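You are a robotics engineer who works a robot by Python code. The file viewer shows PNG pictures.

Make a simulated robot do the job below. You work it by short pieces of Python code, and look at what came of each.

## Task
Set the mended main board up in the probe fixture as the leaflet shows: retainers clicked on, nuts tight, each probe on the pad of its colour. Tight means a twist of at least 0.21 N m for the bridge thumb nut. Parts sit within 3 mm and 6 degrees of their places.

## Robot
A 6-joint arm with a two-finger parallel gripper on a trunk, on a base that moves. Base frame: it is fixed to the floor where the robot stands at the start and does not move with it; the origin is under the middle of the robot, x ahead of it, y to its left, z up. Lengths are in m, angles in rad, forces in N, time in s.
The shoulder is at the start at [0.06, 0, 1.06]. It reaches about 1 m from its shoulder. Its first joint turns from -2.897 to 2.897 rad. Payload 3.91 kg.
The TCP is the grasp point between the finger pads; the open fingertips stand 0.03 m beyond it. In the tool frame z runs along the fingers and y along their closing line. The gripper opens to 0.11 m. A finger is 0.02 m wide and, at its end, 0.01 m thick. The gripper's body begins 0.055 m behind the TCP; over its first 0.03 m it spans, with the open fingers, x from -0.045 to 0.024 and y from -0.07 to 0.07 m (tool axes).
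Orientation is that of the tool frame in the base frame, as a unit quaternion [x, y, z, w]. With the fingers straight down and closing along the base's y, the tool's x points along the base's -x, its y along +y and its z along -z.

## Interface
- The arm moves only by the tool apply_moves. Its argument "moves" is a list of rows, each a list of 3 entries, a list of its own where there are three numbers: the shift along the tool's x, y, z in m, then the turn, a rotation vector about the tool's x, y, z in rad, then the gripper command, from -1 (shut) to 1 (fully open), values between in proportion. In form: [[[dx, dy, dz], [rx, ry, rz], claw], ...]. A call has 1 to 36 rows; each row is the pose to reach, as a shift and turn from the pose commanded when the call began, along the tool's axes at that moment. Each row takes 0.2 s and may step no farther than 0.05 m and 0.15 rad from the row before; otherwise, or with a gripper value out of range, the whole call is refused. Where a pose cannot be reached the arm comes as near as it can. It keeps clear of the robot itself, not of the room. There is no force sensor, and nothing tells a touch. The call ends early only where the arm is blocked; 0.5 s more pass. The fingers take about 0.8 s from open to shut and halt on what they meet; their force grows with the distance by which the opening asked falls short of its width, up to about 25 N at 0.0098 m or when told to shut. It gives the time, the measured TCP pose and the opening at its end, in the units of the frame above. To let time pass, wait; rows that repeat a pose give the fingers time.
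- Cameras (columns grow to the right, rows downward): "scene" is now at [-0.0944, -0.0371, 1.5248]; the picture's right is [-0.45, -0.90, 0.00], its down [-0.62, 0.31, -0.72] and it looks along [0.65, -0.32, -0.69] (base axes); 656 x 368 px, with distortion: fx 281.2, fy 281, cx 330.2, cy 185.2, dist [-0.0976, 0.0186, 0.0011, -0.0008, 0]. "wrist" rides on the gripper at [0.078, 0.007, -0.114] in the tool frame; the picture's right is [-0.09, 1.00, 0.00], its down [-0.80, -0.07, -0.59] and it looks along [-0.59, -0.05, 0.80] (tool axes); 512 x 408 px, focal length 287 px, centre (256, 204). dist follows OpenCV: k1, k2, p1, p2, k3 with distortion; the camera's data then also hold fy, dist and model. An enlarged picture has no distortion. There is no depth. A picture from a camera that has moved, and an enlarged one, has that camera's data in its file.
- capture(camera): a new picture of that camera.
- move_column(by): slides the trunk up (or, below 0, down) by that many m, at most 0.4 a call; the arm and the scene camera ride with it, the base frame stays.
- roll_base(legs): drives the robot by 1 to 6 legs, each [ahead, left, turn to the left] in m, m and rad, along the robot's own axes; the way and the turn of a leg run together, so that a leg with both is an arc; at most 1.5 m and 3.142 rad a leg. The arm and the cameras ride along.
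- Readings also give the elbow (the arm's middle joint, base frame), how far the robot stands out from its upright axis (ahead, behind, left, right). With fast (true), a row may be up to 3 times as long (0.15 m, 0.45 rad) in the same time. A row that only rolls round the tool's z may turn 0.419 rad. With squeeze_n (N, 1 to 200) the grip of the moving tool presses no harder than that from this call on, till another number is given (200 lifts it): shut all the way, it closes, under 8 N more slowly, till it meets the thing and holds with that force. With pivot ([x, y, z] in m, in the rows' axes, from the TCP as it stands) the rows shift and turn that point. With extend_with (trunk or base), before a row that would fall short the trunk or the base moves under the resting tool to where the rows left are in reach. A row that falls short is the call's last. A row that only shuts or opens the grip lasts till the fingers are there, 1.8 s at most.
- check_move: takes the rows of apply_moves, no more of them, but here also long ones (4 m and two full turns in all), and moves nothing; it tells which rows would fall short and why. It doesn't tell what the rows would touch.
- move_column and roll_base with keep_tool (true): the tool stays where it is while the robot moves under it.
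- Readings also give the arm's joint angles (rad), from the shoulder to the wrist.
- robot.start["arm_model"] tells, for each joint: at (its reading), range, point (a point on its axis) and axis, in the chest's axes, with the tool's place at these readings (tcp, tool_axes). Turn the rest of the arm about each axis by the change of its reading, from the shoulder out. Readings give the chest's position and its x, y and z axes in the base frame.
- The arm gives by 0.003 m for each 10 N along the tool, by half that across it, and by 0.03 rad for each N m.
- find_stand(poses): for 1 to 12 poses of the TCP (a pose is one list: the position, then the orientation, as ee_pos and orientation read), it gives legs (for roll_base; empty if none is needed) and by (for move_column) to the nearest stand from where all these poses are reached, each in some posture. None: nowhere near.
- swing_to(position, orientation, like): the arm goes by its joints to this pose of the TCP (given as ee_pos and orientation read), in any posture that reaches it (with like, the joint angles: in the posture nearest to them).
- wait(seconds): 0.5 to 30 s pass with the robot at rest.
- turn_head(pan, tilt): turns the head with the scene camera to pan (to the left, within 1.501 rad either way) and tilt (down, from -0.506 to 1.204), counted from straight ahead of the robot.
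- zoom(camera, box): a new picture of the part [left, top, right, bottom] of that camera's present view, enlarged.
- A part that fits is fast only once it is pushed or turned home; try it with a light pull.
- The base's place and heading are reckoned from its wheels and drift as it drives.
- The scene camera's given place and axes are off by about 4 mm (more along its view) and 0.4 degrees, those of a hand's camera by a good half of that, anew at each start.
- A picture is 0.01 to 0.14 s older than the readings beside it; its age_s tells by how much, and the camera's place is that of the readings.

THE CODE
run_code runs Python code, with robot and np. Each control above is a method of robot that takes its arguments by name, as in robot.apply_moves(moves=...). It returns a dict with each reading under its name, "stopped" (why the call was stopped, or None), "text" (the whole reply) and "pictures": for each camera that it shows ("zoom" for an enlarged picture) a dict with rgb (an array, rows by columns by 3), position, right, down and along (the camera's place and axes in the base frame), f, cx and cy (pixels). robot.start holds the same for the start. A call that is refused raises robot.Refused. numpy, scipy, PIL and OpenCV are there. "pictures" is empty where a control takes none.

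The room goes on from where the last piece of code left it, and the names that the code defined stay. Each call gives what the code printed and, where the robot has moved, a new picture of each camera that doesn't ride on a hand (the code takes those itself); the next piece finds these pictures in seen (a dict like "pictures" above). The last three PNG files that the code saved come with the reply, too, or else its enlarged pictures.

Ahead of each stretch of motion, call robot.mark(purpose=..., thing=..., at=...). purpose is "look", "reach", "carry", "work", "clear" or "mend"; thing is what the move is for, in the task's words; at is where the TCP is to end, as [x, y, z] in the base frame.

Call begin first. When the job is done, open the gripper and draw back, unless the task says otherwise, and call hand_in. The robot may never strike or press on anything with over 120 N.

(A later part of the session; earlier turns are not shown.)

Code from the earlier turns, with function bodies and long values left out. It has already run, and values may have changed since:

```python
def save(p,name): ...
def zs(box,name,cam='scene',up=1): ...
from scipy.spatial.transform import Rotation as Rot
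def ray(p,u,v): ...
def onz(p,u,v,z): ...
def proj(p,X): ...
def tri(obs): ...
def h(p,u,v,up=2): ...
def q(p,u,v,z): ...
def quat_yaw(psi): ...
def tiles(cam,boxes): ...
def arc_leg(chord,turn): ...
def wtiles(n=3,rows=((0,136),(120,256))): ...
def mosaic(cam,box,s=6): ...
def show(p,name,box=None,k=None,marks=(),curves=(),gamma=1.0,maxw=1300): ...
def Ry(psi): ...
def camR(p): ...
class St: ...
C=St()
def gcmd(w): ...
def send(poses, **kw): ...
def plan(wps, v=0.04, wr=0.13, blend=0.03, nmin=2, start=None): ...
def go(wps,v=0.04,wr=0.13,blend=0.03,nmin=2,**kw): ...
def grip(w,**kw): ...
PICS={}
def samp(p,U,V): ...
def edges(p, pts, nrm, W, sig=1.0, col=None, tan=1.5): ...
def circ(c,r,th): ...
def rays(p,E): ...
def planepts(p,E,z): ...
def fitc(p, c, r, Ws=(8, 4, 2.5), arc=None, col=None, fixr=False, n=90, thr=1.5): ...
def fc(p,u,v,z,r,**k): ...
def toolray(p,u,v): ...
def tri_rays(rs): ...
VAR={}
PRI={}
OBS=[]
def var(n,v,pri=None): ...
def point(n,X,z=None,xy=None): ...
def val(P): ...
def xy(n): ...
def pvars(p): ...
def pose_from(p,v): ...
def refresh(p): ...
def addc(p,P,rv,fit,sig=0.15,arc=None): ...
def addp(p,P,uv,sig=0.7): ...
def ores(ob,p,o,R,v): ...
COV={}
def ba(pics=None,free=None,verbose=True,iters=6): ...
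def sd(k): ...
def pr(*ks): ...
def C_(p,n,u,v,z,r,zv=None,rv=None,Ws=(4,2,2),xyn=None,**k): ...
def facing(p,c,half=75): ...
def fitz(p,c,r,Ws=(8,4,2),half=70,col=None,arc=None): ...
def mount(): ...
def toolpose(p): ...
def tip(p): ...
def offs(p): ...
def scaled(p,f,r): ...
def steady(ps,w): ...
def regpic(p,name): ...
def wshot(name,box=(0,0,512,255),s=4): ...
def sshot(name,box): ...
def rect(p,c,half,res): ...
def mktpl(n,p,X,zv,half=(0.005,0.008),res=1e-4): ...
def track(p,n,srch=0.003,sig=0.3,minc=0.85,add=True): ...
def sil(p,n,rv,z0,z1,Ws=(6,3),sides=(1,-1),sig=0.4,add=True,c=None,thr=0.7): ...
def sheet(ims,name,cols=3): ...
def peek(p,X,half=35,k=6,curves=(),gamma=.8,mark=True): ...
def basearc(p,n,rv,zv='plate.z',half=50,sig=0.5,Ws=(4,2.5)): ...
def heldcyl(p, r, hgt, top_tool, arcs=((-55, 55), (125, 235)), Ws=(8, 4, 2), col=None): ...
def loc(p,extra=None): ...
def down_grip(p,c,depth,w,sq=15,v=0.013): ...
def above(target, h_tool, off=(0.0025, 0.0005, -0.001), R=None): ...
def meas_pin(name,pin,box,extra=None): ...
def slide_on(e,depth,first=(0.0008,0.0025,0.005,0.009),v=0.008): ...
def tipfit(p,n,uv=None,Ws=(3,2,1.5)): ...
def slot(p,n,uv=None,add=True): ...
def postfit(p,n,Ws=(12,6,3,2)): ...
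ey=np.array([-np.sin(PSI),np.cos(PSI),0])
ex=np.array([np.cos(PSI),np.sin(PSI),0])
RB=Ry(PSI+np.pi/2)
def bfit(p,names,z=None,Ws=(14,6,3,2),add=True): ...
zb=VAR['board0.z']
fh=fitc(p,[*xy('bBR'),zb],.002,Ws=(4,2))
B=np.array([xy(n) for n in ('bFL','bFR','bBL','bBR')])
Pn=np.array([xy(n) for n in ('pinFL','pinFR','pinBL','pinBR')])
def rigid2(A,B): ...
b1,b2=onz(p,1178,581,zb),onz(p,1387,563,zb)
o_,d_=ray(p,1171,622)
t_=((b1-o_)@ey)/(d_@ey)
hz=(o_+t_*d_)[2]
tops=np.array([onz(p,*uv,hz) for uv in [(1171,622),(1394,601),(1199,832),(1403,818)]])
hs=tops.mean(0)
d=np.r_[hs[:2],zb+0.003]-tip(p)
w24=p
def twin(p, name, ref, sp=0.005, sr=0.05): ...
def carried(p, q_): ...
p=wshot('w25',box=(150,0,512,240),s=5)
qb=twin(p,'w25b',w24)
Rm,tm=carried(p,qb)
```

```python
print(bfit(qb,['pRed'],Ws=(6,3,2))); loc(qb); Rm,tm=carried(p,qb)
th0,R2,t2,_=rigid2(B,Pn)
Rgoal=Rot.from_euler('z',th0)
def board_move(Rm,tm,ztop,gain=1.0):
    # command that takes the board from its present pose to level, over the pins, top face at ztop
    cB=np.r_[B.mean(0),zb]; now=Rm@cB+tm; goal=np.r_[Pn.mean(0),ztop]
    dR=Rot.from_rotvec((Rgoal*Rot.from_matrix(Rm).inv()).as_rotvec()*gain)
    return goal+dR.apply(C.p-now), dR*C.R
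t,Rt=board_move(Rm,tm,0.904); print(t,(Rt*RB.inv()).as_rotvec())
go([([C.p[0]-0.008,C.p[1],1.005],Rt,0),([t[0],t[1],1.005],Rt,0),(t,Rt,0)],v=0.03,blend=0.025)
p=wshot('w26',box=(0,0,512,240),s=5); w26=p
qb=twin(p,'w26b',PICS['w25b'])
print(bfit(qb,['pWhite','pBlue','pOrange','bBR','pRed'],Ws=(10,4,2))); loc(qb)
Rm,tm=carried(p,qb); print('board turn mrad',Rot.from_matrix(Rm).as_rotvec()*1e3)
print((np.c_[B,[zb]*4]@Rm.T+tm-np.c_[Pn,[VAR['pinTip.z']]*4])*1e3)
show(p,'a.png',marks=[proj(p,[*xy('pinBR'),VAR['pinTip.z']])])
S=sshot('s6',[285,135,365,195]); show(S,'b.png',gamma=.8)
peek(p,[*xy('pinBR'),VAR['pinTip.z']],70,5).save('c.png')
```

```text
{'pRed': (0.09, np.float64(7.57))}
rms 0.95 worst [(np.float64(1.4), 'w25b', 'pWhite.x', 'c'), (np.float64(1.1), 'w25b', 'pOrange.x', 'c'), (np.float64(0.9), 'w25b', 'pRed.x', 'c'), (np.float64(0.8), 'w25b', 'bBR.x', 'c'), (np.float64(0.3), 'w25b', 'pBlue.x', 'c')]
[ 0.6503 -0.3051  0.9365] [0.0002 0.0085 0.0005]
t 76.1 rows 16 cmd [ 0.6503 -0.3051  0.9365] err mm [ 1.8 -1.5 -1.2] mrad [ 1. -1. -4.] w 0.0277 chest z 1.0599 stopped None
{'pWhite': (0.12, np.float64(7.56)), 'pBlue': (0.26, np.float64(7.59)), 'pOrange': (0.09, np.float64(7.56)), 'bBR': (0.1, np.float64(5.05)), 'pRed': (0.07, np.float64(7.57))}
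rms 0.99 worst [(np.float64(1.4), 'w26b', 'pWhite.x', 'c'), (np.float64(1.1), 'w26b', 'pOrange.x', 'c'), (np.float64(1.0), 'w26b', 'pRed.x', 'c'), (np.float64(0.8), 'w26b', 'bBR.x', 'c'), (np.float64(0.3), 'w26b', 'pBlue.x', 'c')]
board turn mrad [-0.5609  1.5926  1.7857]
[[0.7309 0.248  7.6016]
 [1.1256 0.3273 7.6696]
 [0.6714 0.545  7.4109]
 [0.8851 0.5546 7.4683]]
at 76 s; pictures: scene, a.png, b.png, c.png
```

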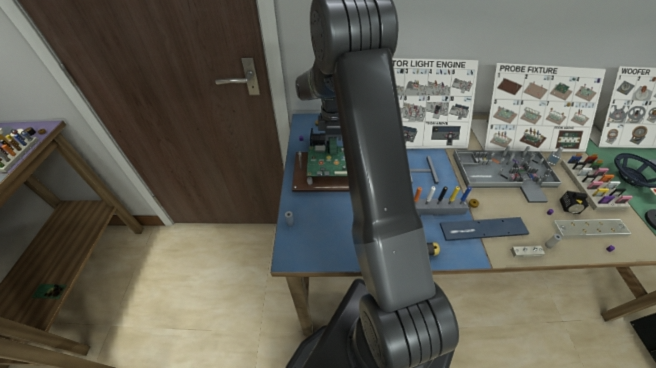

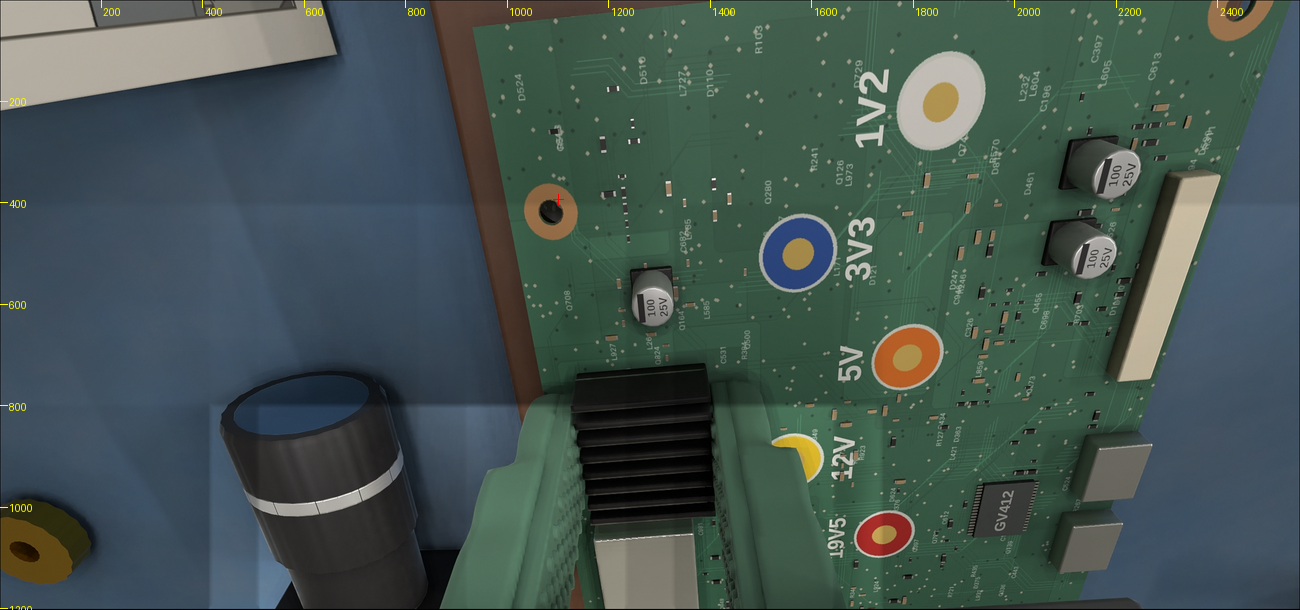

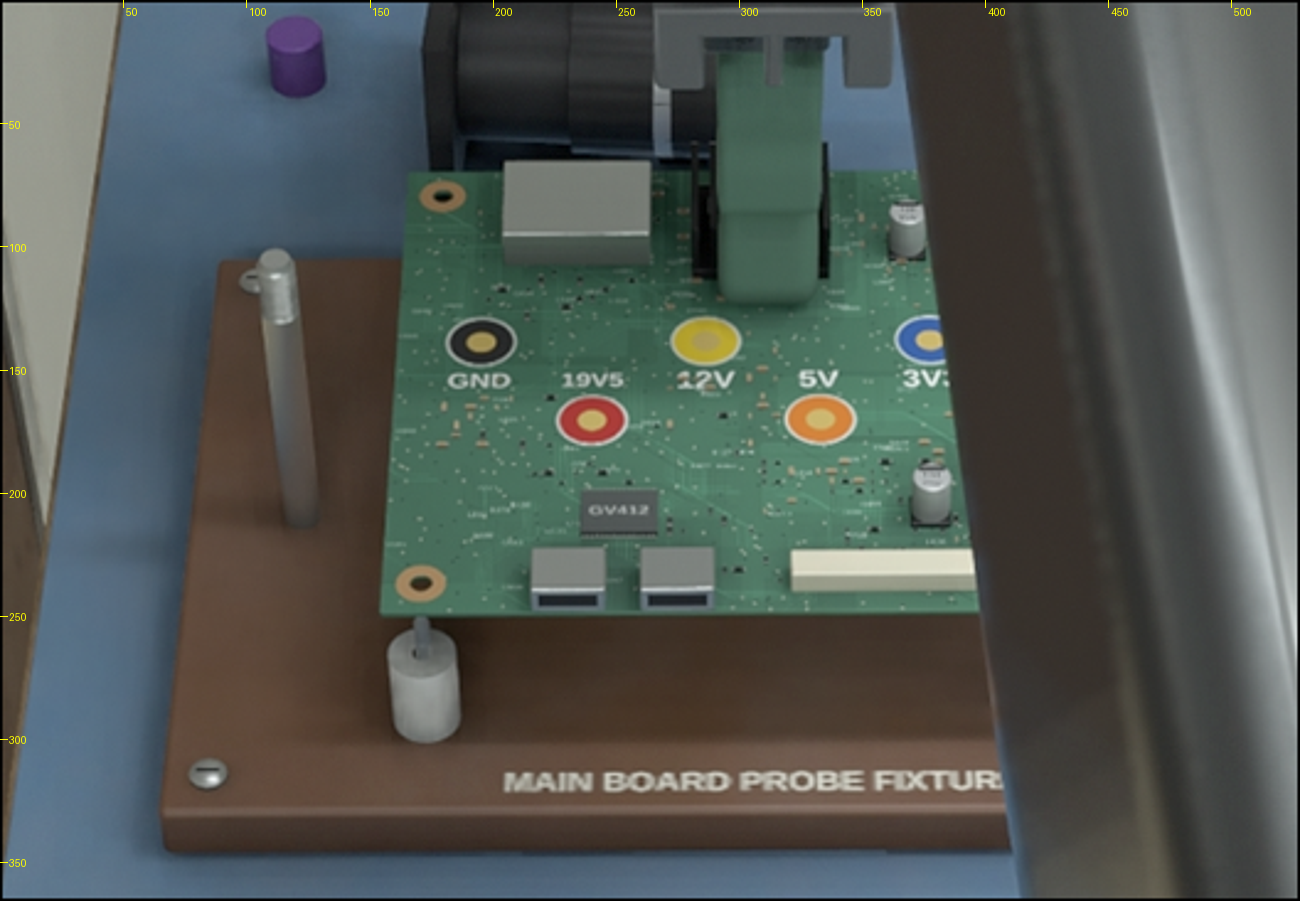

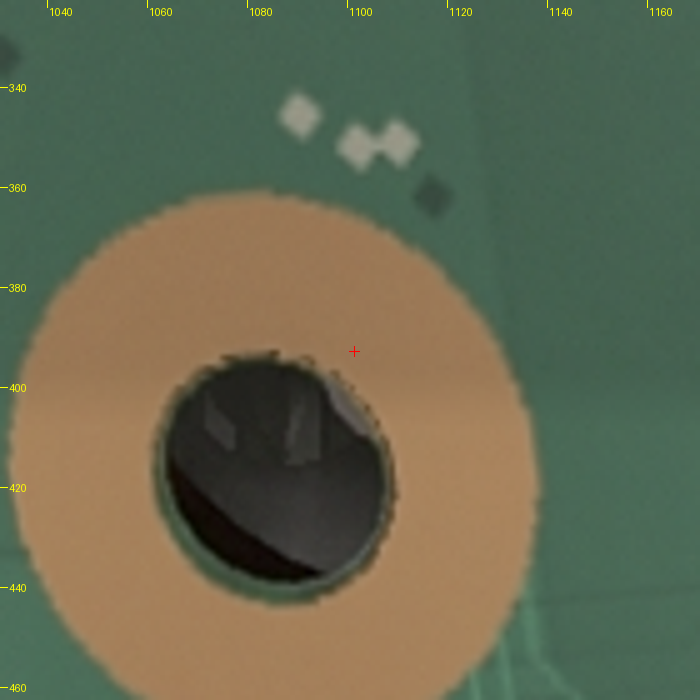

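```python
def sloc(S):
    print([track(S,'txt%d'%i,srch=.002) for i in range(5)])
    loc(S)
def sboard(S,Rm,tm,names):
    out=[]
    for n in names:
        X=Rm@np.r_[xy(n),zb]+tm; f=fitc(S,X,.005 if n[0]=='b' else .0076,Ws=(5,3,1.5),col=(-1,0,0)); out.append((f['c']-X)[:2]*1e3)
    return np.array(out)
C_(S,'ret1',*proj(S,[*xy('ret1'),VAR['retTop.z']]),VAR['retTop.z'],.0068,zv='retTop.z',rv='ret.r',Ws=(3,2,2)); sloc(S)
print('scene says board is off from wrist estimate by',sboard(S,Rm,tm,['bFL','bBL','pRed','pOrange','pYellow']))
t,Rt=board_move(Rm,tm,VAR['pinTip.z']+0.0016+0.0017,gain=0.5)
go([(t,Rt,0)],v=0.01)
p=wshot('w27',box=(170,0,430,235),s=6)
qb=twin(p,'w27b',PICS['w26b'])
print(bfit(qb,['pWhite','pBlue','pOrange','bBR','pRed'],Ws=(6,4,2))); loc(qb)
Rm,tm=carried(p,qb); print('board turn mrad',Rot.from_matrix(Rm).as_rotvec()*1e3)
print((np.c_[B,[zb]*4]@Rm.T+tm-np.c_[Pn,[VAR['pinTip.z']]*4])*1e3)
S=sshot('s7',[285,135,365,195]); C_(S,'ret1',*proj(S,[*xy('ret1'),VAR['retTop.z']]),VAR['retTop.z'],.0068,zv='retTop.z',rv='ret.r',Ws=(3,2,2)); sloc(S)
print('scene says board is off from wrist estimate by',sboard(S,Rm,tm,['bFL','bBL','pRed','pOrange','pYellow']))
sheet([peek(p,[*xy('pinBR'),VAR['pinTip.z']],50,6,gamma=.6),peek(S,[*xy('pinFL'),VAR['pinTip.z']],50,6)],'c.png')
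```

```text
[None, (array([0.46, 0.1 ]), 0.97), (array([0.44, 0.13]), 0.98), (array([0.44, 0.13]), 0.97), (array([0.44, 0.13]), 0.97)]
rms 0.36 worst [(np.float64(0.7), 's6', 'ret1.x', 'c'), (np.float64(0.3), 's6', 'txt4.x', 'p'), (np.float64(0.2), 's6', 'txt3.x', 'p'), (np.float64(0.1), 's6', 'txt2.x', 'p'), (np.float64(0.1), 's6', 'txt1.x', 'p')]
scene says board is off from wrist estimate by [[ 0.8094 -0.6066]
 [ 1.0035 -0.8119]
 [ 0.8031 -0.7327]
 [ 0.656  -0.8415]
 [ 0.7346 -0.8323]]
t 76.9 rows 2 cmd [ 0.6495 -0.3056  0.9323] err mm [2.1 0.4 0.2] mrad [ 1. -1. -2.] w 0.0277 chest z 1.0599 stopped None
{'pWhite': (0.16, np.float64(7.56)), 'pBlue': (0.29, np.float64(7.59)), 'pOrange': (0.12, np.float64(7.56)), 'bBR': (0.14, np.float64(5.05)), 'pRed': (0.1, np.float64(7.57))}
rms 1.22 worst [(np.float64(1.7), 'w27b', 'pWhite.x', 'c'), (np.float64(1.4), 'w27b', 'pOrange.x', 'c'), (np.float64(1.2), 'w27b', 'pRed.x', 'c'), (np.float64(1.1), 'w27b', 'bBR.x', 'c'), (np.float64(0.5), 'w27b', 'pBlue.x', 'c')]
board turn mrad [-0.9575 -1.1607  0.6851]
[[-0.4797  0.4205  3.5593]
 [-0.239   0.4925  3.7007]
 [-0.533   0.5879  3.6908]
 [-0.4492  0.5915  3.81  ]]
[None, (array([0.43, 0.15]), 0.97), (array([0.41, 0.17]), 0.98), (array([0.38, 0.16]), 0.97), (array([0.42, 0.16]), 0.97)]
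rms 0.34 worst [(np.float64(0.6), 's7', 'ret1.x', 'c'), (np.float64(0.3), 's7', 'txt4.x', 'p'), (np.float64(0.2), 's7', 'txt2.x', 'p'), (np.float64(0.2), 's7', 'txt3.x', 'p'), (np.float64(0.1), 's7', 'txt1.x', 'p')]
scene says board is off from wrist estimate by [[ 1.5296 -0.3465]
 [ 1.4234 -0.4353]
 [ 1.425  -0.4388]
 [ 1.3336 -0.547 ]
 [ 1.3363 -0.5202]]
at 77 s; pictures: scene, c.png
```

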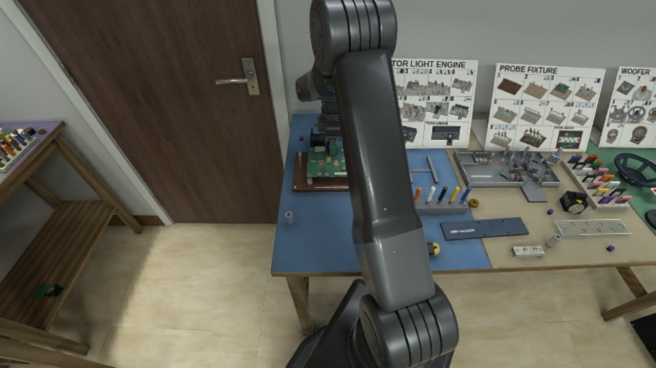

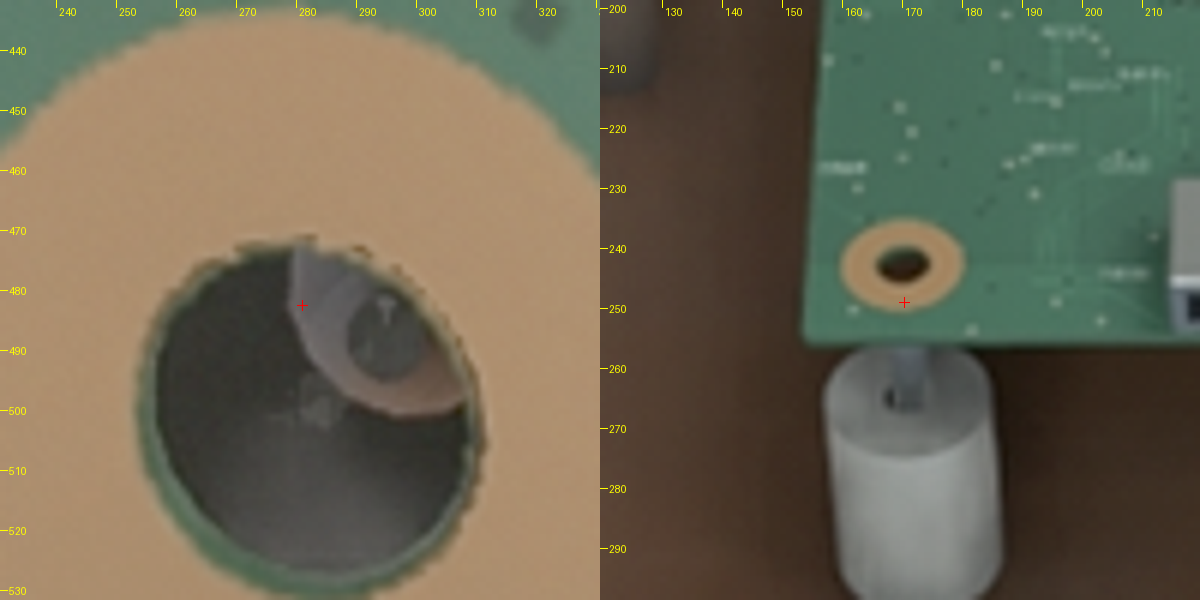

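```python
addp(p,point('pinBR',[0,0,0],'pinTip.z'),(295,488.5),0.5); loc(p); Rm,tm=carried(p,qb)
e=(np.c_[B,[zb]*4]@Rm.T+tm-np.c_[Pn,[VAR['pinTip.z']]*4]); print(e*1e3)
p0=C.p-np.r_[e.mean(0)[:2],0]
send([(p0+[0,0,-z],C.R,0) for z in (0.0005,0.002,0.004,0.0065,0.009)])
p=wshot('w28',box=(170,0,430,235),s=6)
qb=twin(p,'w28b',PICS['w27b'])
print(bfit(qb,['pWhite','pBlue','pOrange','bBR','pRed'],Ws=(8,4,2))); loc(qb)
Rm,tm=carried(p,qb); print('board turn mrad',Rot.from_matrix(Rm).as_rotvec()*1e3)
print((np.c_[B,[zb]*4]@Rm.T+tm-np.c_[Pn,[VAR['pinTip.z']]*4])*1e3)
S=sshot('s8',[285,135,365,195]); sloc(S)
sheet([peek(p,[*xy('pinBR'),VAR['pinTip.z']],50,6,gamma=.6),peek(S,[*xy('pinFL'),VAR['pinTip.z']],30,10,mark=False),peek(S,[*xy('pinBL'),VAR['pinTip.z']],30,10,mark=False)],'c.png',cols=2)
```

```text
rms 0.09 worst [(np.float64(0.1), 'w27', 'pinBR.x', 'p')]
[[ 0.5665 -0.1248  3.5437]
 [ 0.84   -0.0512  3.7031]
 [ 0.5118  0.0703  3.7019]
 [ 0.6233  0.0752  3.8362]]
t 78.0 rows 5 cmd [ 0.6488 -0.3056  0.9233] err mm [0.6 1.4 0.9] mrad [-2. -1. -2.] w 0.0277 chest z 1.0599 stopped None
{'pWhite': (0.16, np.float64(7.56)), 'pBlue': (0.29, np.float64(7.59)), 'pOrange': (0.13, np.float64(7.56)), 'bBR': (0.12, np.float64(5.05)), 'pRed': (0.09, np.float64(7.57))}
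rms 1.22 worst [(np.float64(1.7), 'w28b', 'pWhite.x', 'c'), (np.float64(1.4), 'w28b', 'pOrange.x', 'c'), (np.float64(1.2), 'w28b', 'pRed.x', 'c'), (np.float64(1.1), 'w28b', 'bBR.x', 'c'), (np.float64(0.5), 'w28b', 'pBlue.x', 'c')]
board turn mrad [-3.7635 -0.5737 -0.693 ]
[[-0.0674  0.4559 -3.2824]
 [-0.0196  0.5201 -2.7521]
 [-0.1132  0.4611 -3.2349]
 [-0.192   0.458  -2.788 ]]
[None, (array([0.46, 0.02]), 0.97), (array([0.43, 0.04]), 0.98), (array([0.43, 0.04]), 0.97), (array([0.41, 0.04]), 0.97)]
rms 0.05 worst [(np.float64(0.1), 's8', 'txt1.x', 'p'), (np.float64(0.1), 's8', 'txt4.x', 'p'), (np.float64(0.0), 's8', 'txt2.x', 'p'), (np.float64(0.0), 's8', 'txt3.x', 'p')]
at 78 s; pictures: scene, c.png
```

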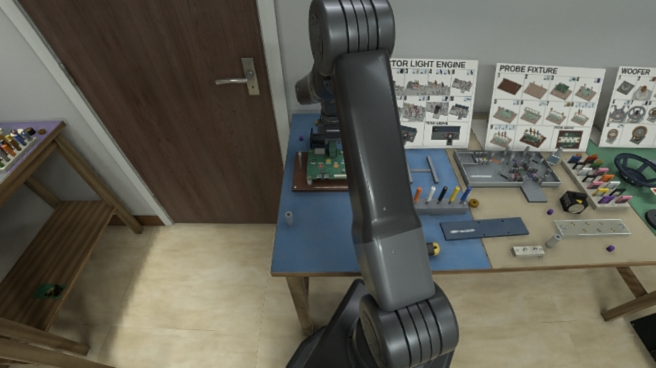

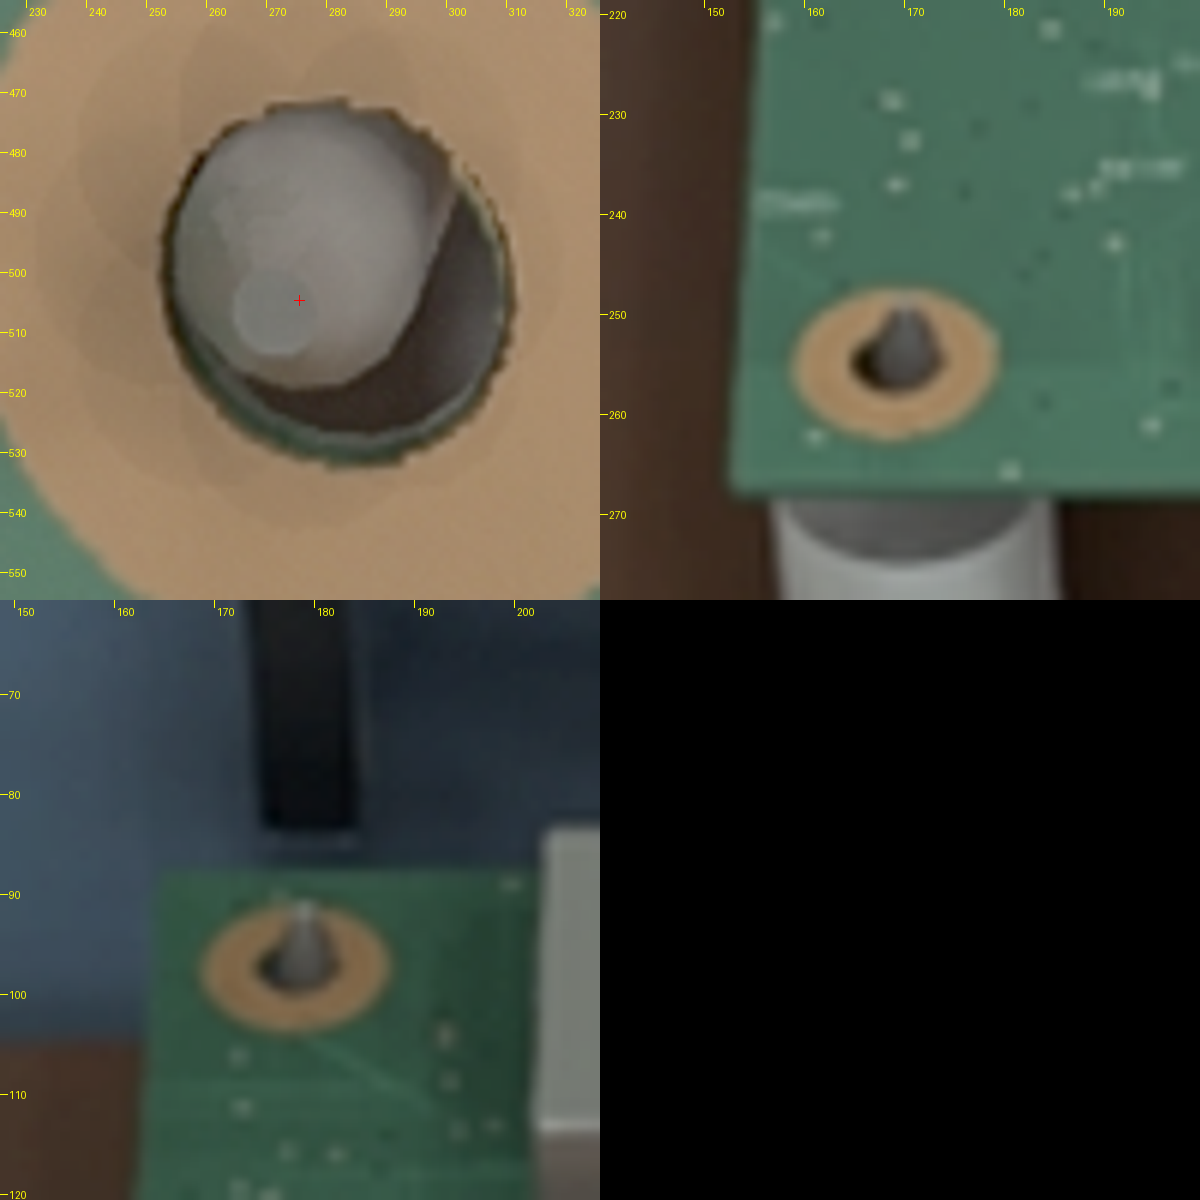

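```python
addp(p,point('pinBR',[0,0,0],'pinTip.z'),(271.3,506.7),0.5); loc(p); Rm,tm=carried(p,qb)
e=(np.c_[B,[zb]*4]@Rm.T+tm-np.c_[Pn,[VAR['pinTip.z']]*4]); print(e*1e3)
ZB=VAR['plate.z']+0.02+0.0016
go([(C.p+[0,-0.0005,ZB-(VAR['pinTip.z']+e[:,2].mean())],C.R,0)],v=0.004)
grip(0.05)
p=wshot('w29',box=(170,0,512,235),s=5); show(p,'a.png')
S=sshot('s9',[285,135,365,195]); sloc(S); show(S,'b.png')
```

```text
rms 0.03 worst [(np.float64(0.0), 'w28', 'pinBR.x', 'p')]
[[-0.3971  0.3503 -3.3505]
 [-0.3641  0.4138 -2.8208]
 [-0.4424  0.343  -3.311 ]
 [-0.5336  0.3394 -2.8645]]
t 79.0 rows 4 cmd [ 0.6488 -0.3061  0.916 ] err mm [0.9 1.4 2.6] mrad [-1. -2. -1.] w 0.0277 chest z 1.0599 stopped None
t 79.8 rows 1 cmd [ 0.6488 -0.3061  0.916 ] err mm [-0.  -0.5  0.3] mrad [-3. -2. -1.] w 0.0499 chest z 1.0599 stopped None
[None, (array([0.46, 0.07]), 0.97), (array([0.43, 0.09]), 0.98), (array([0.4 , 0.09]), 0.97), (array([0.43, 0.09]), 0.97)]
rms 0.08 worst [(np.float64(0.1), 's9', 'txt3.x', 'p'), (np.float64(0.1), 's9', 'txt1.x', 'p'), (np.float64(0.1), 's9', 'txt2.x', 'p'), (np.float64(0.1), 's9', 'txt4.x', 'p')]
at 80 s; pictures: scene, a.png, b.png
```

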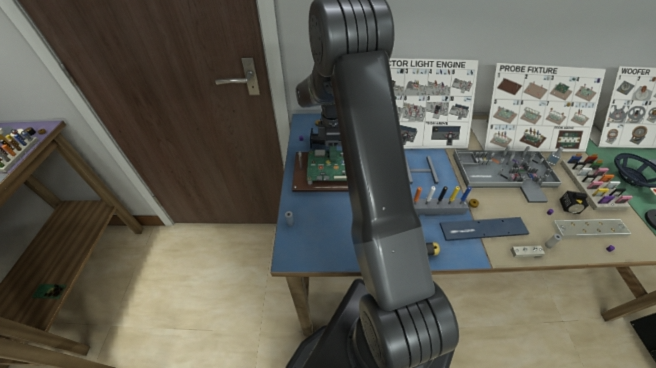

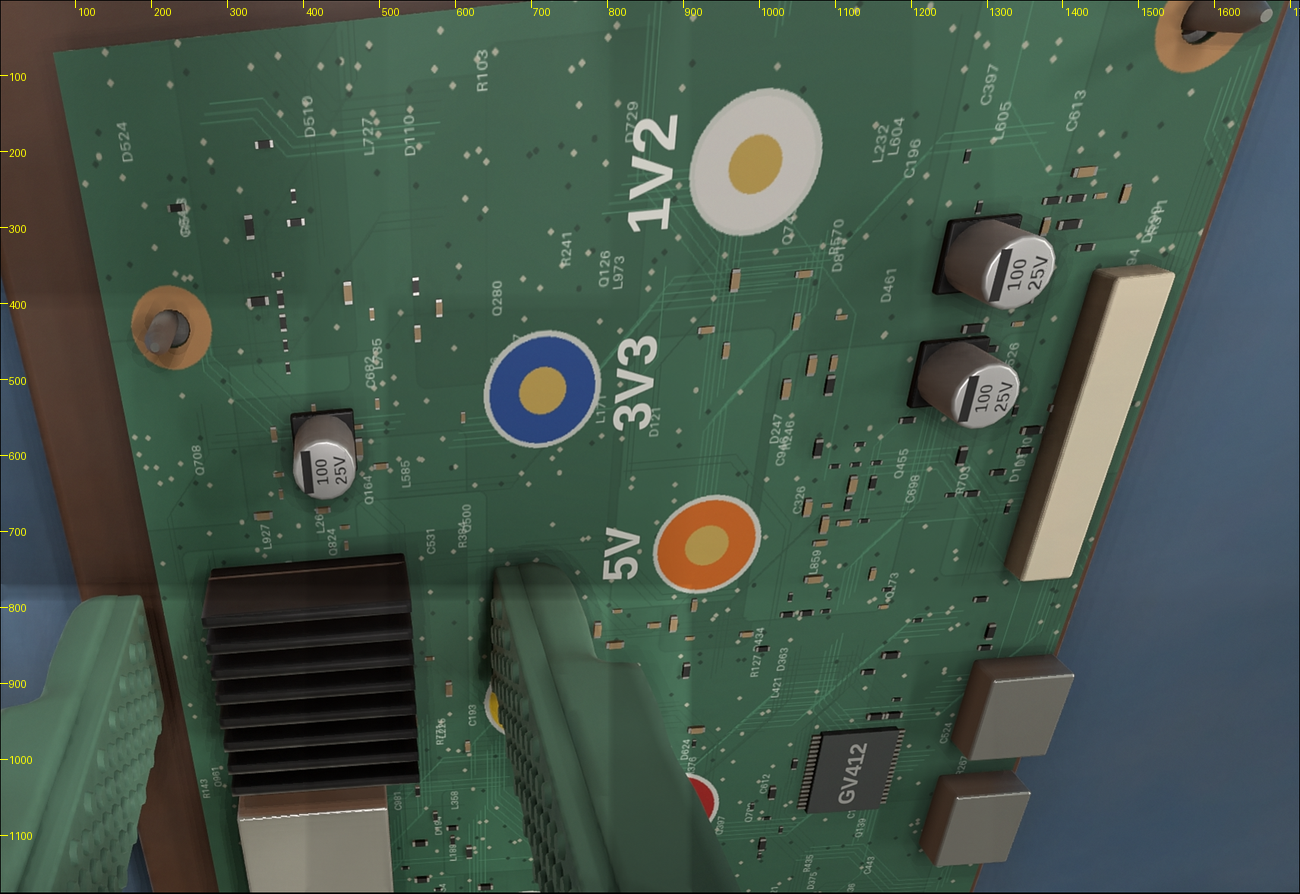

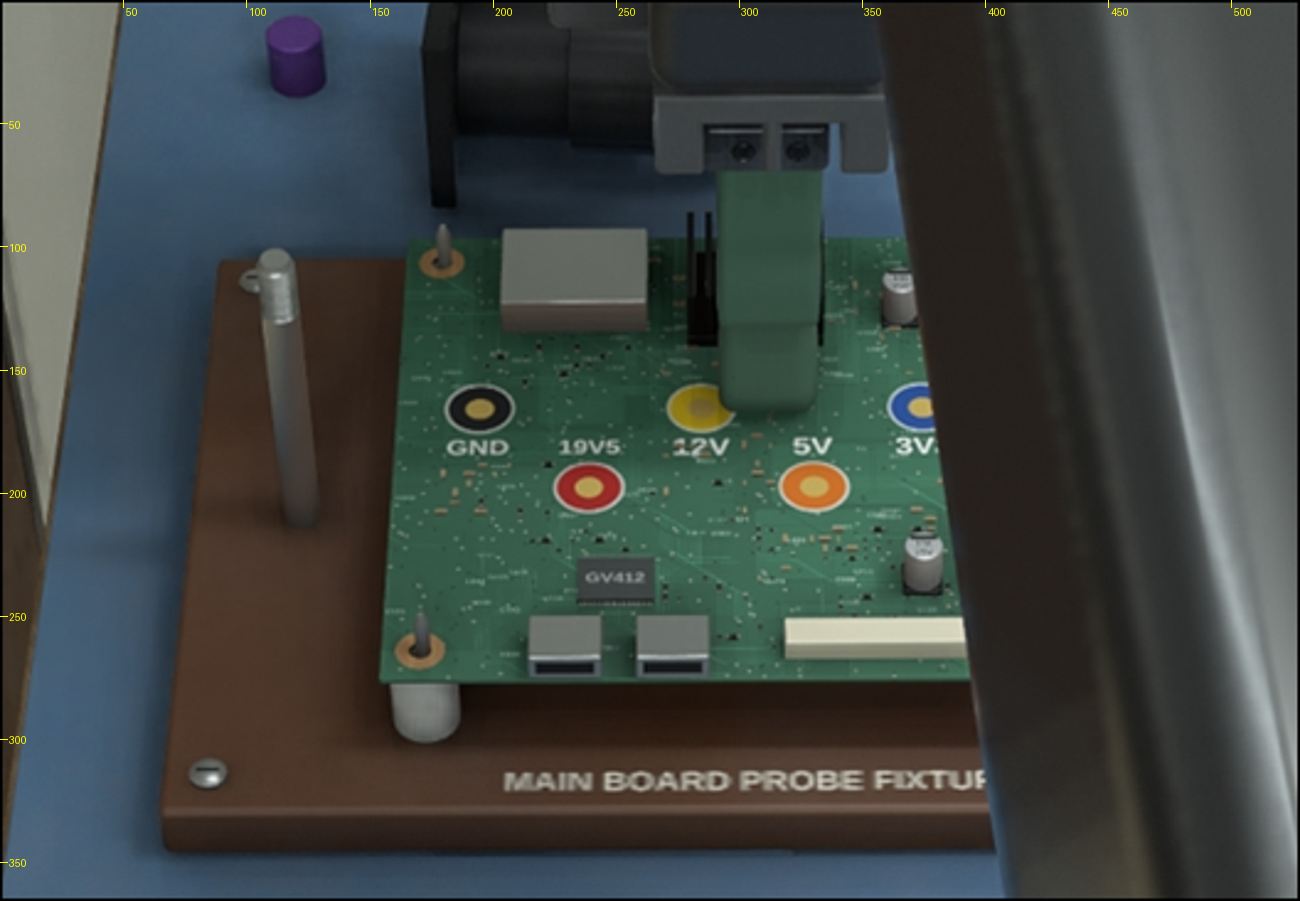

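```python
w29=p
BN=['pWhite','pBlue','pOrange','pRed','pYellow','pBlack','bFL','bFR','bBL','bBR']
for n in BN: point('n'+n,np.r_[R2@xy(n)+t2,ZB],'board.z')
def nfit(p,names,Ws=(14,6,3,2),add=True):
    out={}
    for n in names:
        r_=.005 if n[0]=='b' else .0076; X=[*xy('n'+n),VAR['board.z']]; u,v=proj(p,X); H,W=p['rgb'].shape[:2]; m=r_*p['f']/np.linalg.norm(X-p['position'])
        if not(m<u<W-m and m<v<H-m): continue
        f=fitc(p,X,r_,Ws=Ws,col=(-1,0,0)); out[n]=(round(f['res'],2),round(float(f['r'])*1e3,2))
        if add and f['res']<.4 and abs(f['r']-r_)<2e-4: addc(p,point('n'+n,[0,0,0],'board.z'),'ring.r' if n[0]=='b' else 'pad.r',f,sig=0.35)
    return out
print(nfit(p,['pWhite','pBlue','pOrange','bBR'],Ws=(20,8,3,2)),nfit(S,['pRed','pBlack','pOrange','bFL','bBL'],Ws=(3,2,1.5)))
addp(p,point('pinBR',[0,0,0],'pinTip.z'),(207,456),2); print(tipfit(p,'pinFR',(1668,20),Ws=(4,3,2)))
WORLD=lambda:[n for n in PICS if not n.endswith('b') or n=='w16b']
ba(pics=WORLD()); pr('board.z','plate.z','pinTip.z')
# keep the new board points rigid with the old pattern
def rigid_board():
    ks=[n for n in BN if ('n'+n+'.x') in COV['ix']]
    th,Rr,tt,res=rigid2(np.array([xy(n) for n in ks]),np.array([xy('n'+n) for n in ks]))
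    for n in BN:
        v=Rr@xy(n)+tt
        if n not in ks: VAR['n'+n+'.x'],VAR['n'+n+'.y']=v
    print('board fit',th,np.abs(res).max())
rigid_board()
Rf=Rot.from_euler('z',-0.045).as_matrix()
def rel(X,n): return np.round(Rf@(np.array(X)-[*xy(n),VAR['board.z']])*1e3,1)
zB=VAR['board.z']
print('white conn near end base',rel(onz(p,1440,352,zB),'pinFR'),'top',[rel(onz(p,1546,360,zB+h_),'pinFR') for h_ in (.005,.006,.007)])
print('cap FR',rel(onz(p,1290,335,zB),'pinFR'),'cap BR',rel(onz(p,427,580,zB),'pinBR'),'hs',rel(onz(p,279,750,zB),'pinBR'))
print('usb',rel(onz(S,215,275,zB),'pinFL'),'can',rel(onz(S,203.5,134,zB),'pinBL'))
```

```text
{'pWhite': (0.12, 7.59), 'pBlue': (0.24, 7.62), 'pOrange': (0.1, 7.6), 'bBR': (0.12, 5.08)} {'pRed': (0.09, 7.77), 'pBlack': (0.21, 8.05), 'pOrange': (0.06, 7.63), 'bFL': (0.06, 5.06), 'bBL': (0.08, 5.02)}
(array([1667.514 ,   20.0139]), 0.20399312570187564)
rms 0.71 worst [(np.float64(3.0), 'w1', 'pBlue.x', 'c'), (np.float64(2.8), 'w0', 'prWhite.x', 'c'), (np.float64(2.8), 'w1', 'prYellow.x', 'c'), (np.float64(2.7), 'w0', 'pBlue.x', 'c'), (np.float64(2.6), 's0', 'pRed.x', 'c')]
board.z=885.50(0.50)  plate.z=863.91(0.49)  pinTip.z=895.88(0.49)
board fit 1.954324775255851e-05 0.1649262820453412
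white conn near end base [ 3.1 25.6  0. ] top [array([-3.5, 25.8,  5. ]), array([-2.8, 25.6,  6. ]), array([-2.1, 25.3,  7. ])]
cap FR [17.5 22.8  0. ] cap BR [-18.6  16.6   0. ] hs [-0.7 34.1  0. ]
usb [ -8.5 -22.3   0. ] can [-23.1 -13.4   0. ]
at 80 s; pictures: none, as the robot has not moved
```

```python
r1=xy('ret1')
robot.mark(purpose='reach',thing='retainer',at=[float(r1[0]),float(r1[1]),0.8835])
send(steady(plan([(C.p+[0,0,0.045],RB,.04),([r1[0]-.001,r1[1],0.958],RB,.04),([r1[0]-.001,r1[1],0.915],RB,.04)],v=0.04),0.04)[:0] or
     [(a_,b_,0.05 if i<2 else 0.04) for i,(a_,b_,_) in enumerate(plan([(C.p+[0,0,0.045],RB,.04),([r1[0]-.001,r1[1],0.958],RB,.04),([r1[0]-.001,r1[1],0.92],RB,.04)],v=0.04))])
p=wshot('w30',box=(170,20,340,220),s=6); show(p,'a.png',gamma=.7,marks=[proj(p,[*r1,VAR['retTop.z']])])
pr('ret.r','retTop.z','spTop.z')
f=fitc(p,[*r1,VAR['retTop.z']],.0069,Ws=(20,8,3,2)); print(f['r'],f['res'],f['c']); peek(p,f['c'],110,4,[f['E']],gamma=.6).save('b.png')
```

```text
t 81.8 rows 8 cmd [ 0.763  -0.1874  0.92  ] err mm [1.2 1.5 0.2] mrad [-0. -0. -0.] w 0.0394 chest z 1.0599 stopped None
ret.r=6.87(0.01)  retTop.z=864.44(0.49)  spTop.z=869.75(0.49)
0.006886086550773407 0.4884960638982202 [ 0.7645 -0.1876  0.8644]
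at 82 s; pictures: scene, a.png, b.png
```

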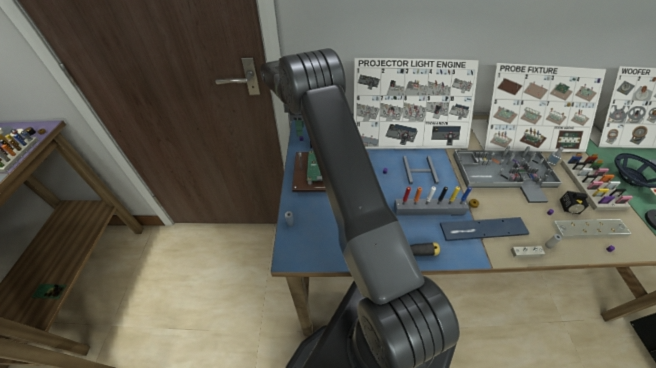

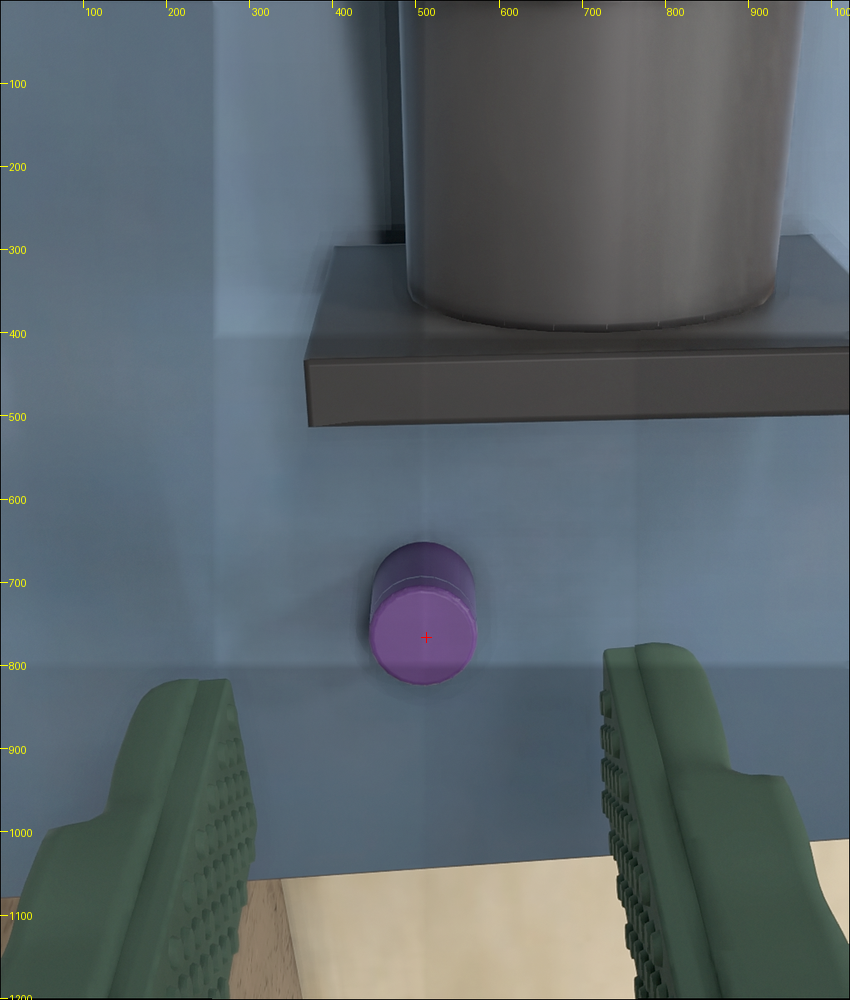

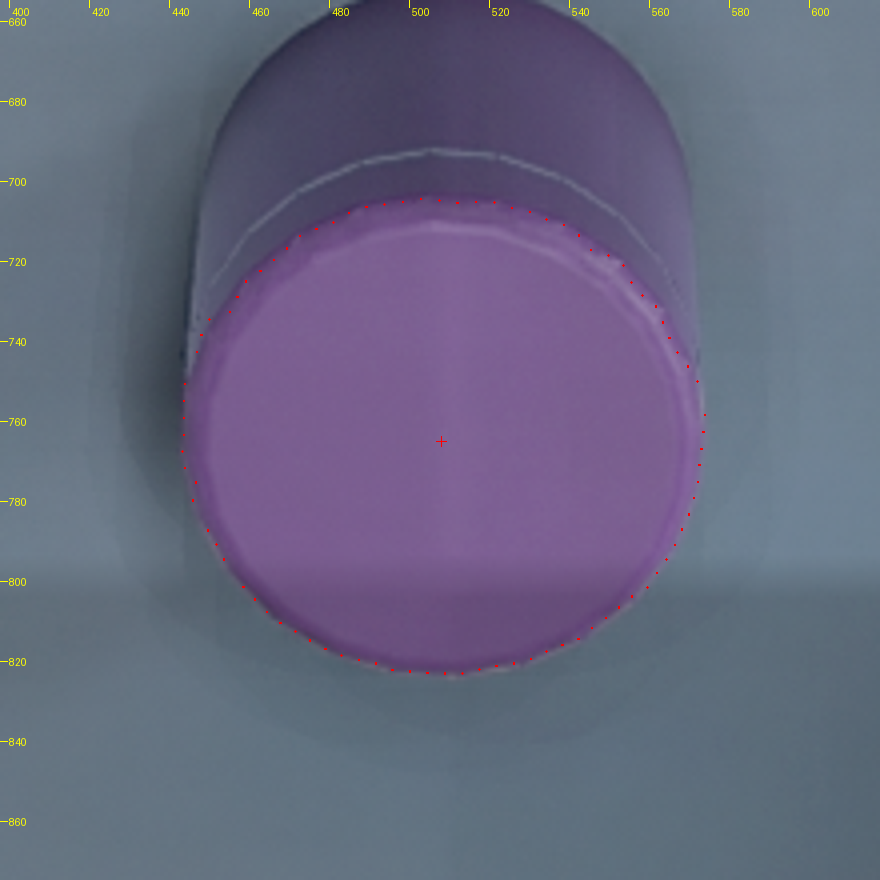

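```python
w30=p; TZ=VAR['spTop.z']-.02
c=scaled(p,f,.00688); print((c-tip(p))*1e3, fitz(p,[*f['c'][:2],TZ],.007)['c'])
down_grip(p,c,0.0102,0.04,sq=25)
p=wshot('w31',box=(214,120,298,200),s=6)
def heldret(p,top_tool=(0,0,.0198),Ws=(12,6,3,2)):
    o,R=toolpose(p); c0=o+R.apply(top_tool); a0=np.degrees(np.arctan2(*R.apply([1,0,0])[1::-1]))
    f=fitc(p,c0,.00688,Ws=Ws,arc=[(a0-50,a0+50),(a0+125,a0+235)]); c=scaled(p,f,.00688)
    fb=fitc(p,c-[0,0,.0147],.007,Ws=(8,3,2),arc=[(a0-55,a0+55)],fixr=True)
    print('top tool',np.round(R.inv().apply(c-o)*1e3,2),'z',round(c[2],4),'res',round(f['res'],2),round(fb['res'],2),'bottom-top mm',np.round((fb['c']-c)*1e3,2))
    return c,fb['c'],[f['E'],fb['E']]
top,bot,E=heldret(p); show(p,'b.png',curves=E,k=1.6,gamma=.6)
PF=xy('pinBL')
robot.mark(purpose='carry',thing='retainer onto back left pin',at=[float(PF[0]),float(PF[1]),0.92])
t=above([*PF,VAR['pinTip.z']+0.017],[0,0,0.0345],off=(0.0008,0.0,-0.0005),R=RB)
go([(C.p+[0,0,0.075],RB,0),(t+[0,0,0.008],RB,0),(t,RB,0)],v=0.04,blend=0.02)
p=wshot('w32',box=(170,0,480,220),s=6); print(nfit(p,['pBlack','pYellow','pRed'],Ws=(20,8,3,2))); loc(p)
show(p,'a.png',marks=[proj(p,[*PF,VAR['pinTip.z']])])
```

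```text
[  0.379   -1.1593 -25.4041] [ 0.7645 -0.1876  0.8501]
t 83.2 rows 4 cmd [ 0.7634 -0.1886  0.8844] err mm [ 0.4 -0.4 -0.9] mrad [-1. -1. -0.] w 0.0394 chest z 1.0599 stopped None
t 84.0 rows 1 cmd [ 0.7634 -0.1886  0.8844] err mm [-0.5  1.3 -0.4] mrad [-0. -0. -0.] w 0.0127 chest z 1.0599 stopped None
top tool [7.92 0.78 6.25] z 0.8765 res 0.5 0.37 bottom-top mm [  0.05   0.35 -14.7 ]
t 85.7 rows 7 cmd [ 0.6597 -0.2343  0.9479] err mm [ 0.1 -0.2  0.5] mrad [-0. -0. -0.] w 0.0127 chest z 1.0599 stopped None
{'pBlack': (0.26, 7.59), 'pYellow': (0.25, 7.59), 'pRed': (0.12, 7.57)}
rms 0.53 worst [(np.float64(0.7), 'w32', 'npRed.x', 'c'), (np.float64(0.5), 'w32', 'npBlack.x', 'c'), (np.float64(0.3), 'w32', 'npYellow.x', 'c')]
at 86 s; pictures: scene, b.png, a.png
```

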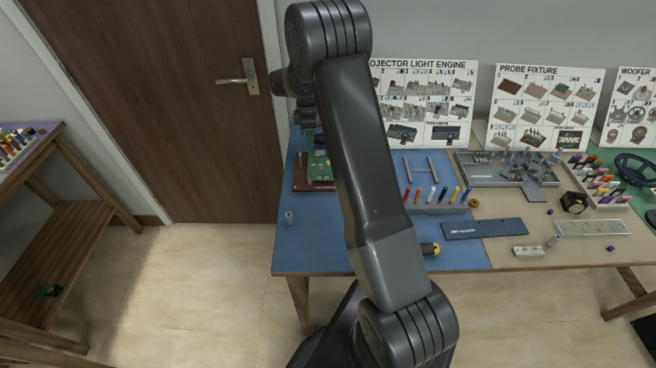

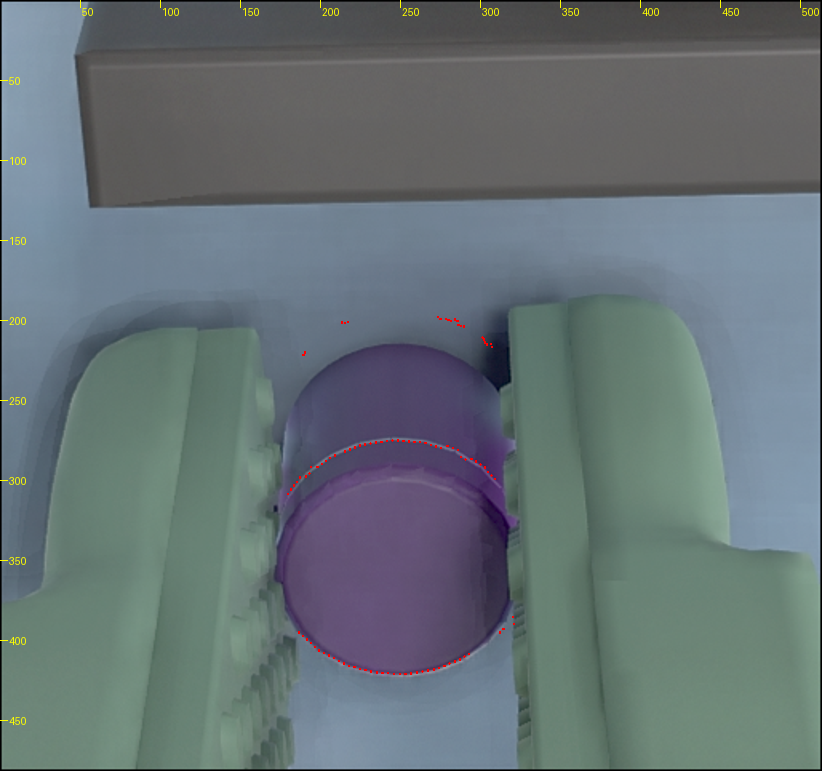

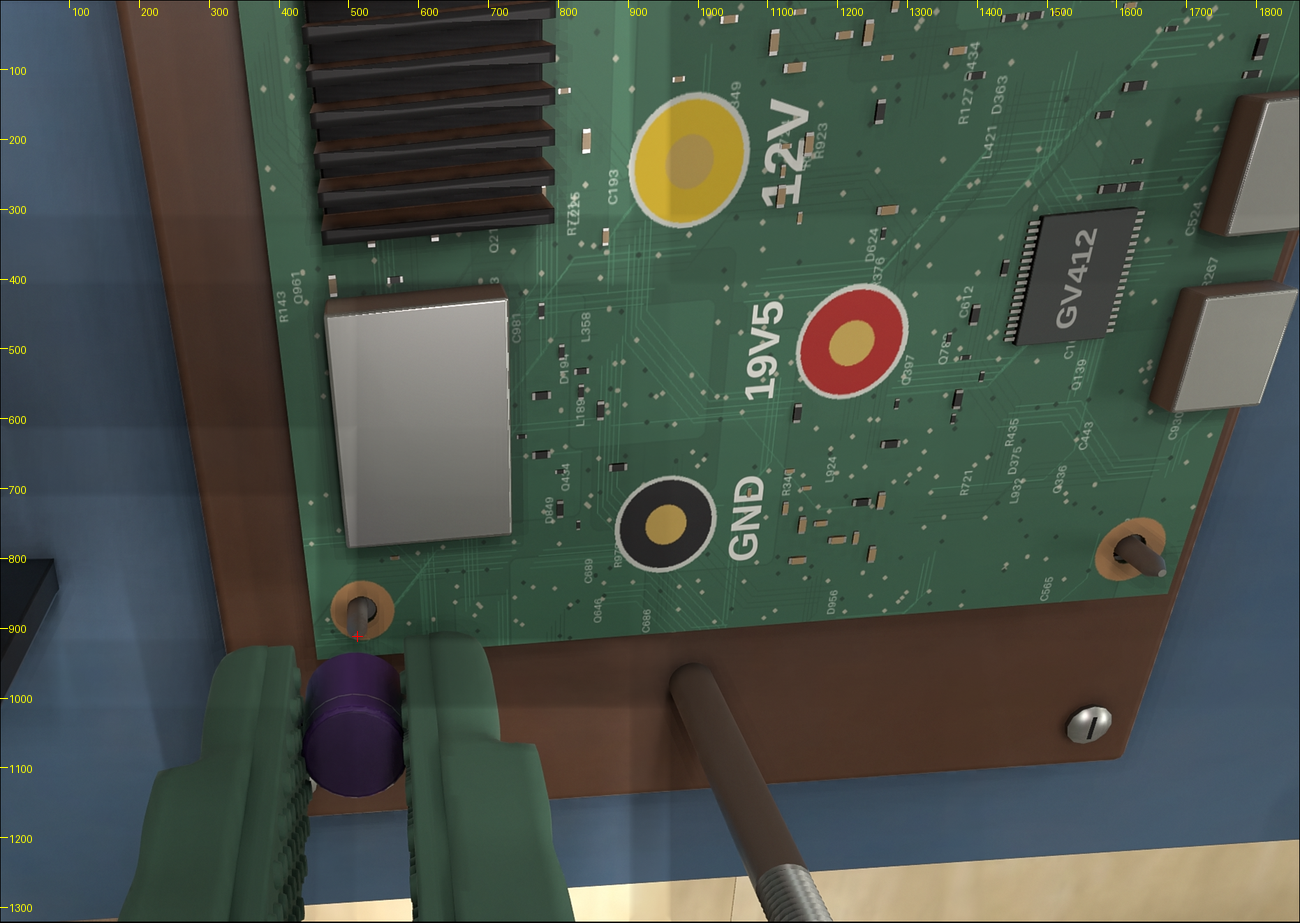

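```python
w31,w32=PICS['w31'],PICS['w32']
def heldret(p,zbot,xy0=(0,0)):
    o,R=toolpose(p); c0=o+R.apply([*xy0,zbot]); a0=np.degrees(np.arctan2(*R.apply([1,0,0])[1::-1]))
    fb=fitc(p,c0,.007,Ws=(14,6,3,2),arc=[(a0-55,a0+55)],fixr=True,col=(-.3,1,-.3),thr=.5)
    ft=fitc(p,fb['c']+[0,0,.0146],.00688,Ws=(8,4,2),arc=[(a0+135,a0+225)],fixr=True,col=(-.3,1,-.3),thr=.5)
    print('bottom tool',np.round(R.inv().apply(fb['c']-o)*1e3,2),'res',round(fb['res'],2),round(ft['res'],2),'top-bottom mm',np.round((ft['c']-fb['c'])*1e3,2))
    return ft['c'],fb['c'],[ft['E'],fb['E']]
def grasp_z(p,n=2):
    zs_=[toolpose(p)[0][2]]+[l[3]['ee_pos'][2] for l in C.log if np.allclose(l[0],p['cmd'][0],atol=1e-6)][-n:]
    return np.mean(zs_)
ZH=grasp_z(w31)-TZ; print(ZH)
heldret(w30,toolpose(w30)[0][2]-TZ); heldret(w31,ZH)
print(nfit(p,['bBL','bFL'],Ws=(5,3,2)),tipfit(p,'pinFL',(1664,820)),slot(p,'scFL'),basearc(p,'postL','post.r'))
peek(p,[*PF,VAR['pinTip.z']],40,8).save('b.png')
ba(pics=WORLD())
top,bot,E=heldret(p,ZH); print('pin-bottom',(np.r_[xy('pinBL'),VAR['pinTip.z']]-bot)*1e3,offs(p))
peek(p,bot,150,3,E+[[proj(p,[*xy('pinBL'),VAR['pinTip.z']])]],mark=False).save('a.png')
```

```text
0.03366442619019516
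bottom tool [ 0.96 -0.26 70.25] res 0.04 0.15 top-bottom mm [ 0.01 -0.1  14.6 ]
bottom tool [-0.66 -0.17 33.66] res 0.05 0.13 top-bottom mm [ 0.03 -0.07 14.6 ]
{'bBL': (0.12, 5.06), 'bFL': (0.08, 5.07)} (array([1664.4079,  820.5973]), 0.24269990917822865) ('scFL', array([1563.6061, 1043.0744]), 0.93) ('postL', np.float64(-0.24), 0.31)
rms 0.71 worst [(np.float64(3.0), 'w1', 'pBlue.x', 'c'), (np.float64(2.8), 'w0', 'prWhite.x', 'c'), (np.float64(2.8), 'w1', 'prYellow.x', 'c'), (np.float64(2.7), 'w0', 'pBlue.x', 'c'), (np.float64(2.6), 's0', 'pRed.x', 'c')]
bottom tool [-0.65 -0.26 33.66] res 0.12 0.2 top-bottom mm [ 0.02 -0.04 14.6 ]
pin-bottom [ -0.1609  -0.6083 -18.2079] (array([ 0.0007, -0.0001, -0.0001]), array([-0.0021,  0.0001, -0.0018]))
at 86 s; pictures: b.png, a.png
```

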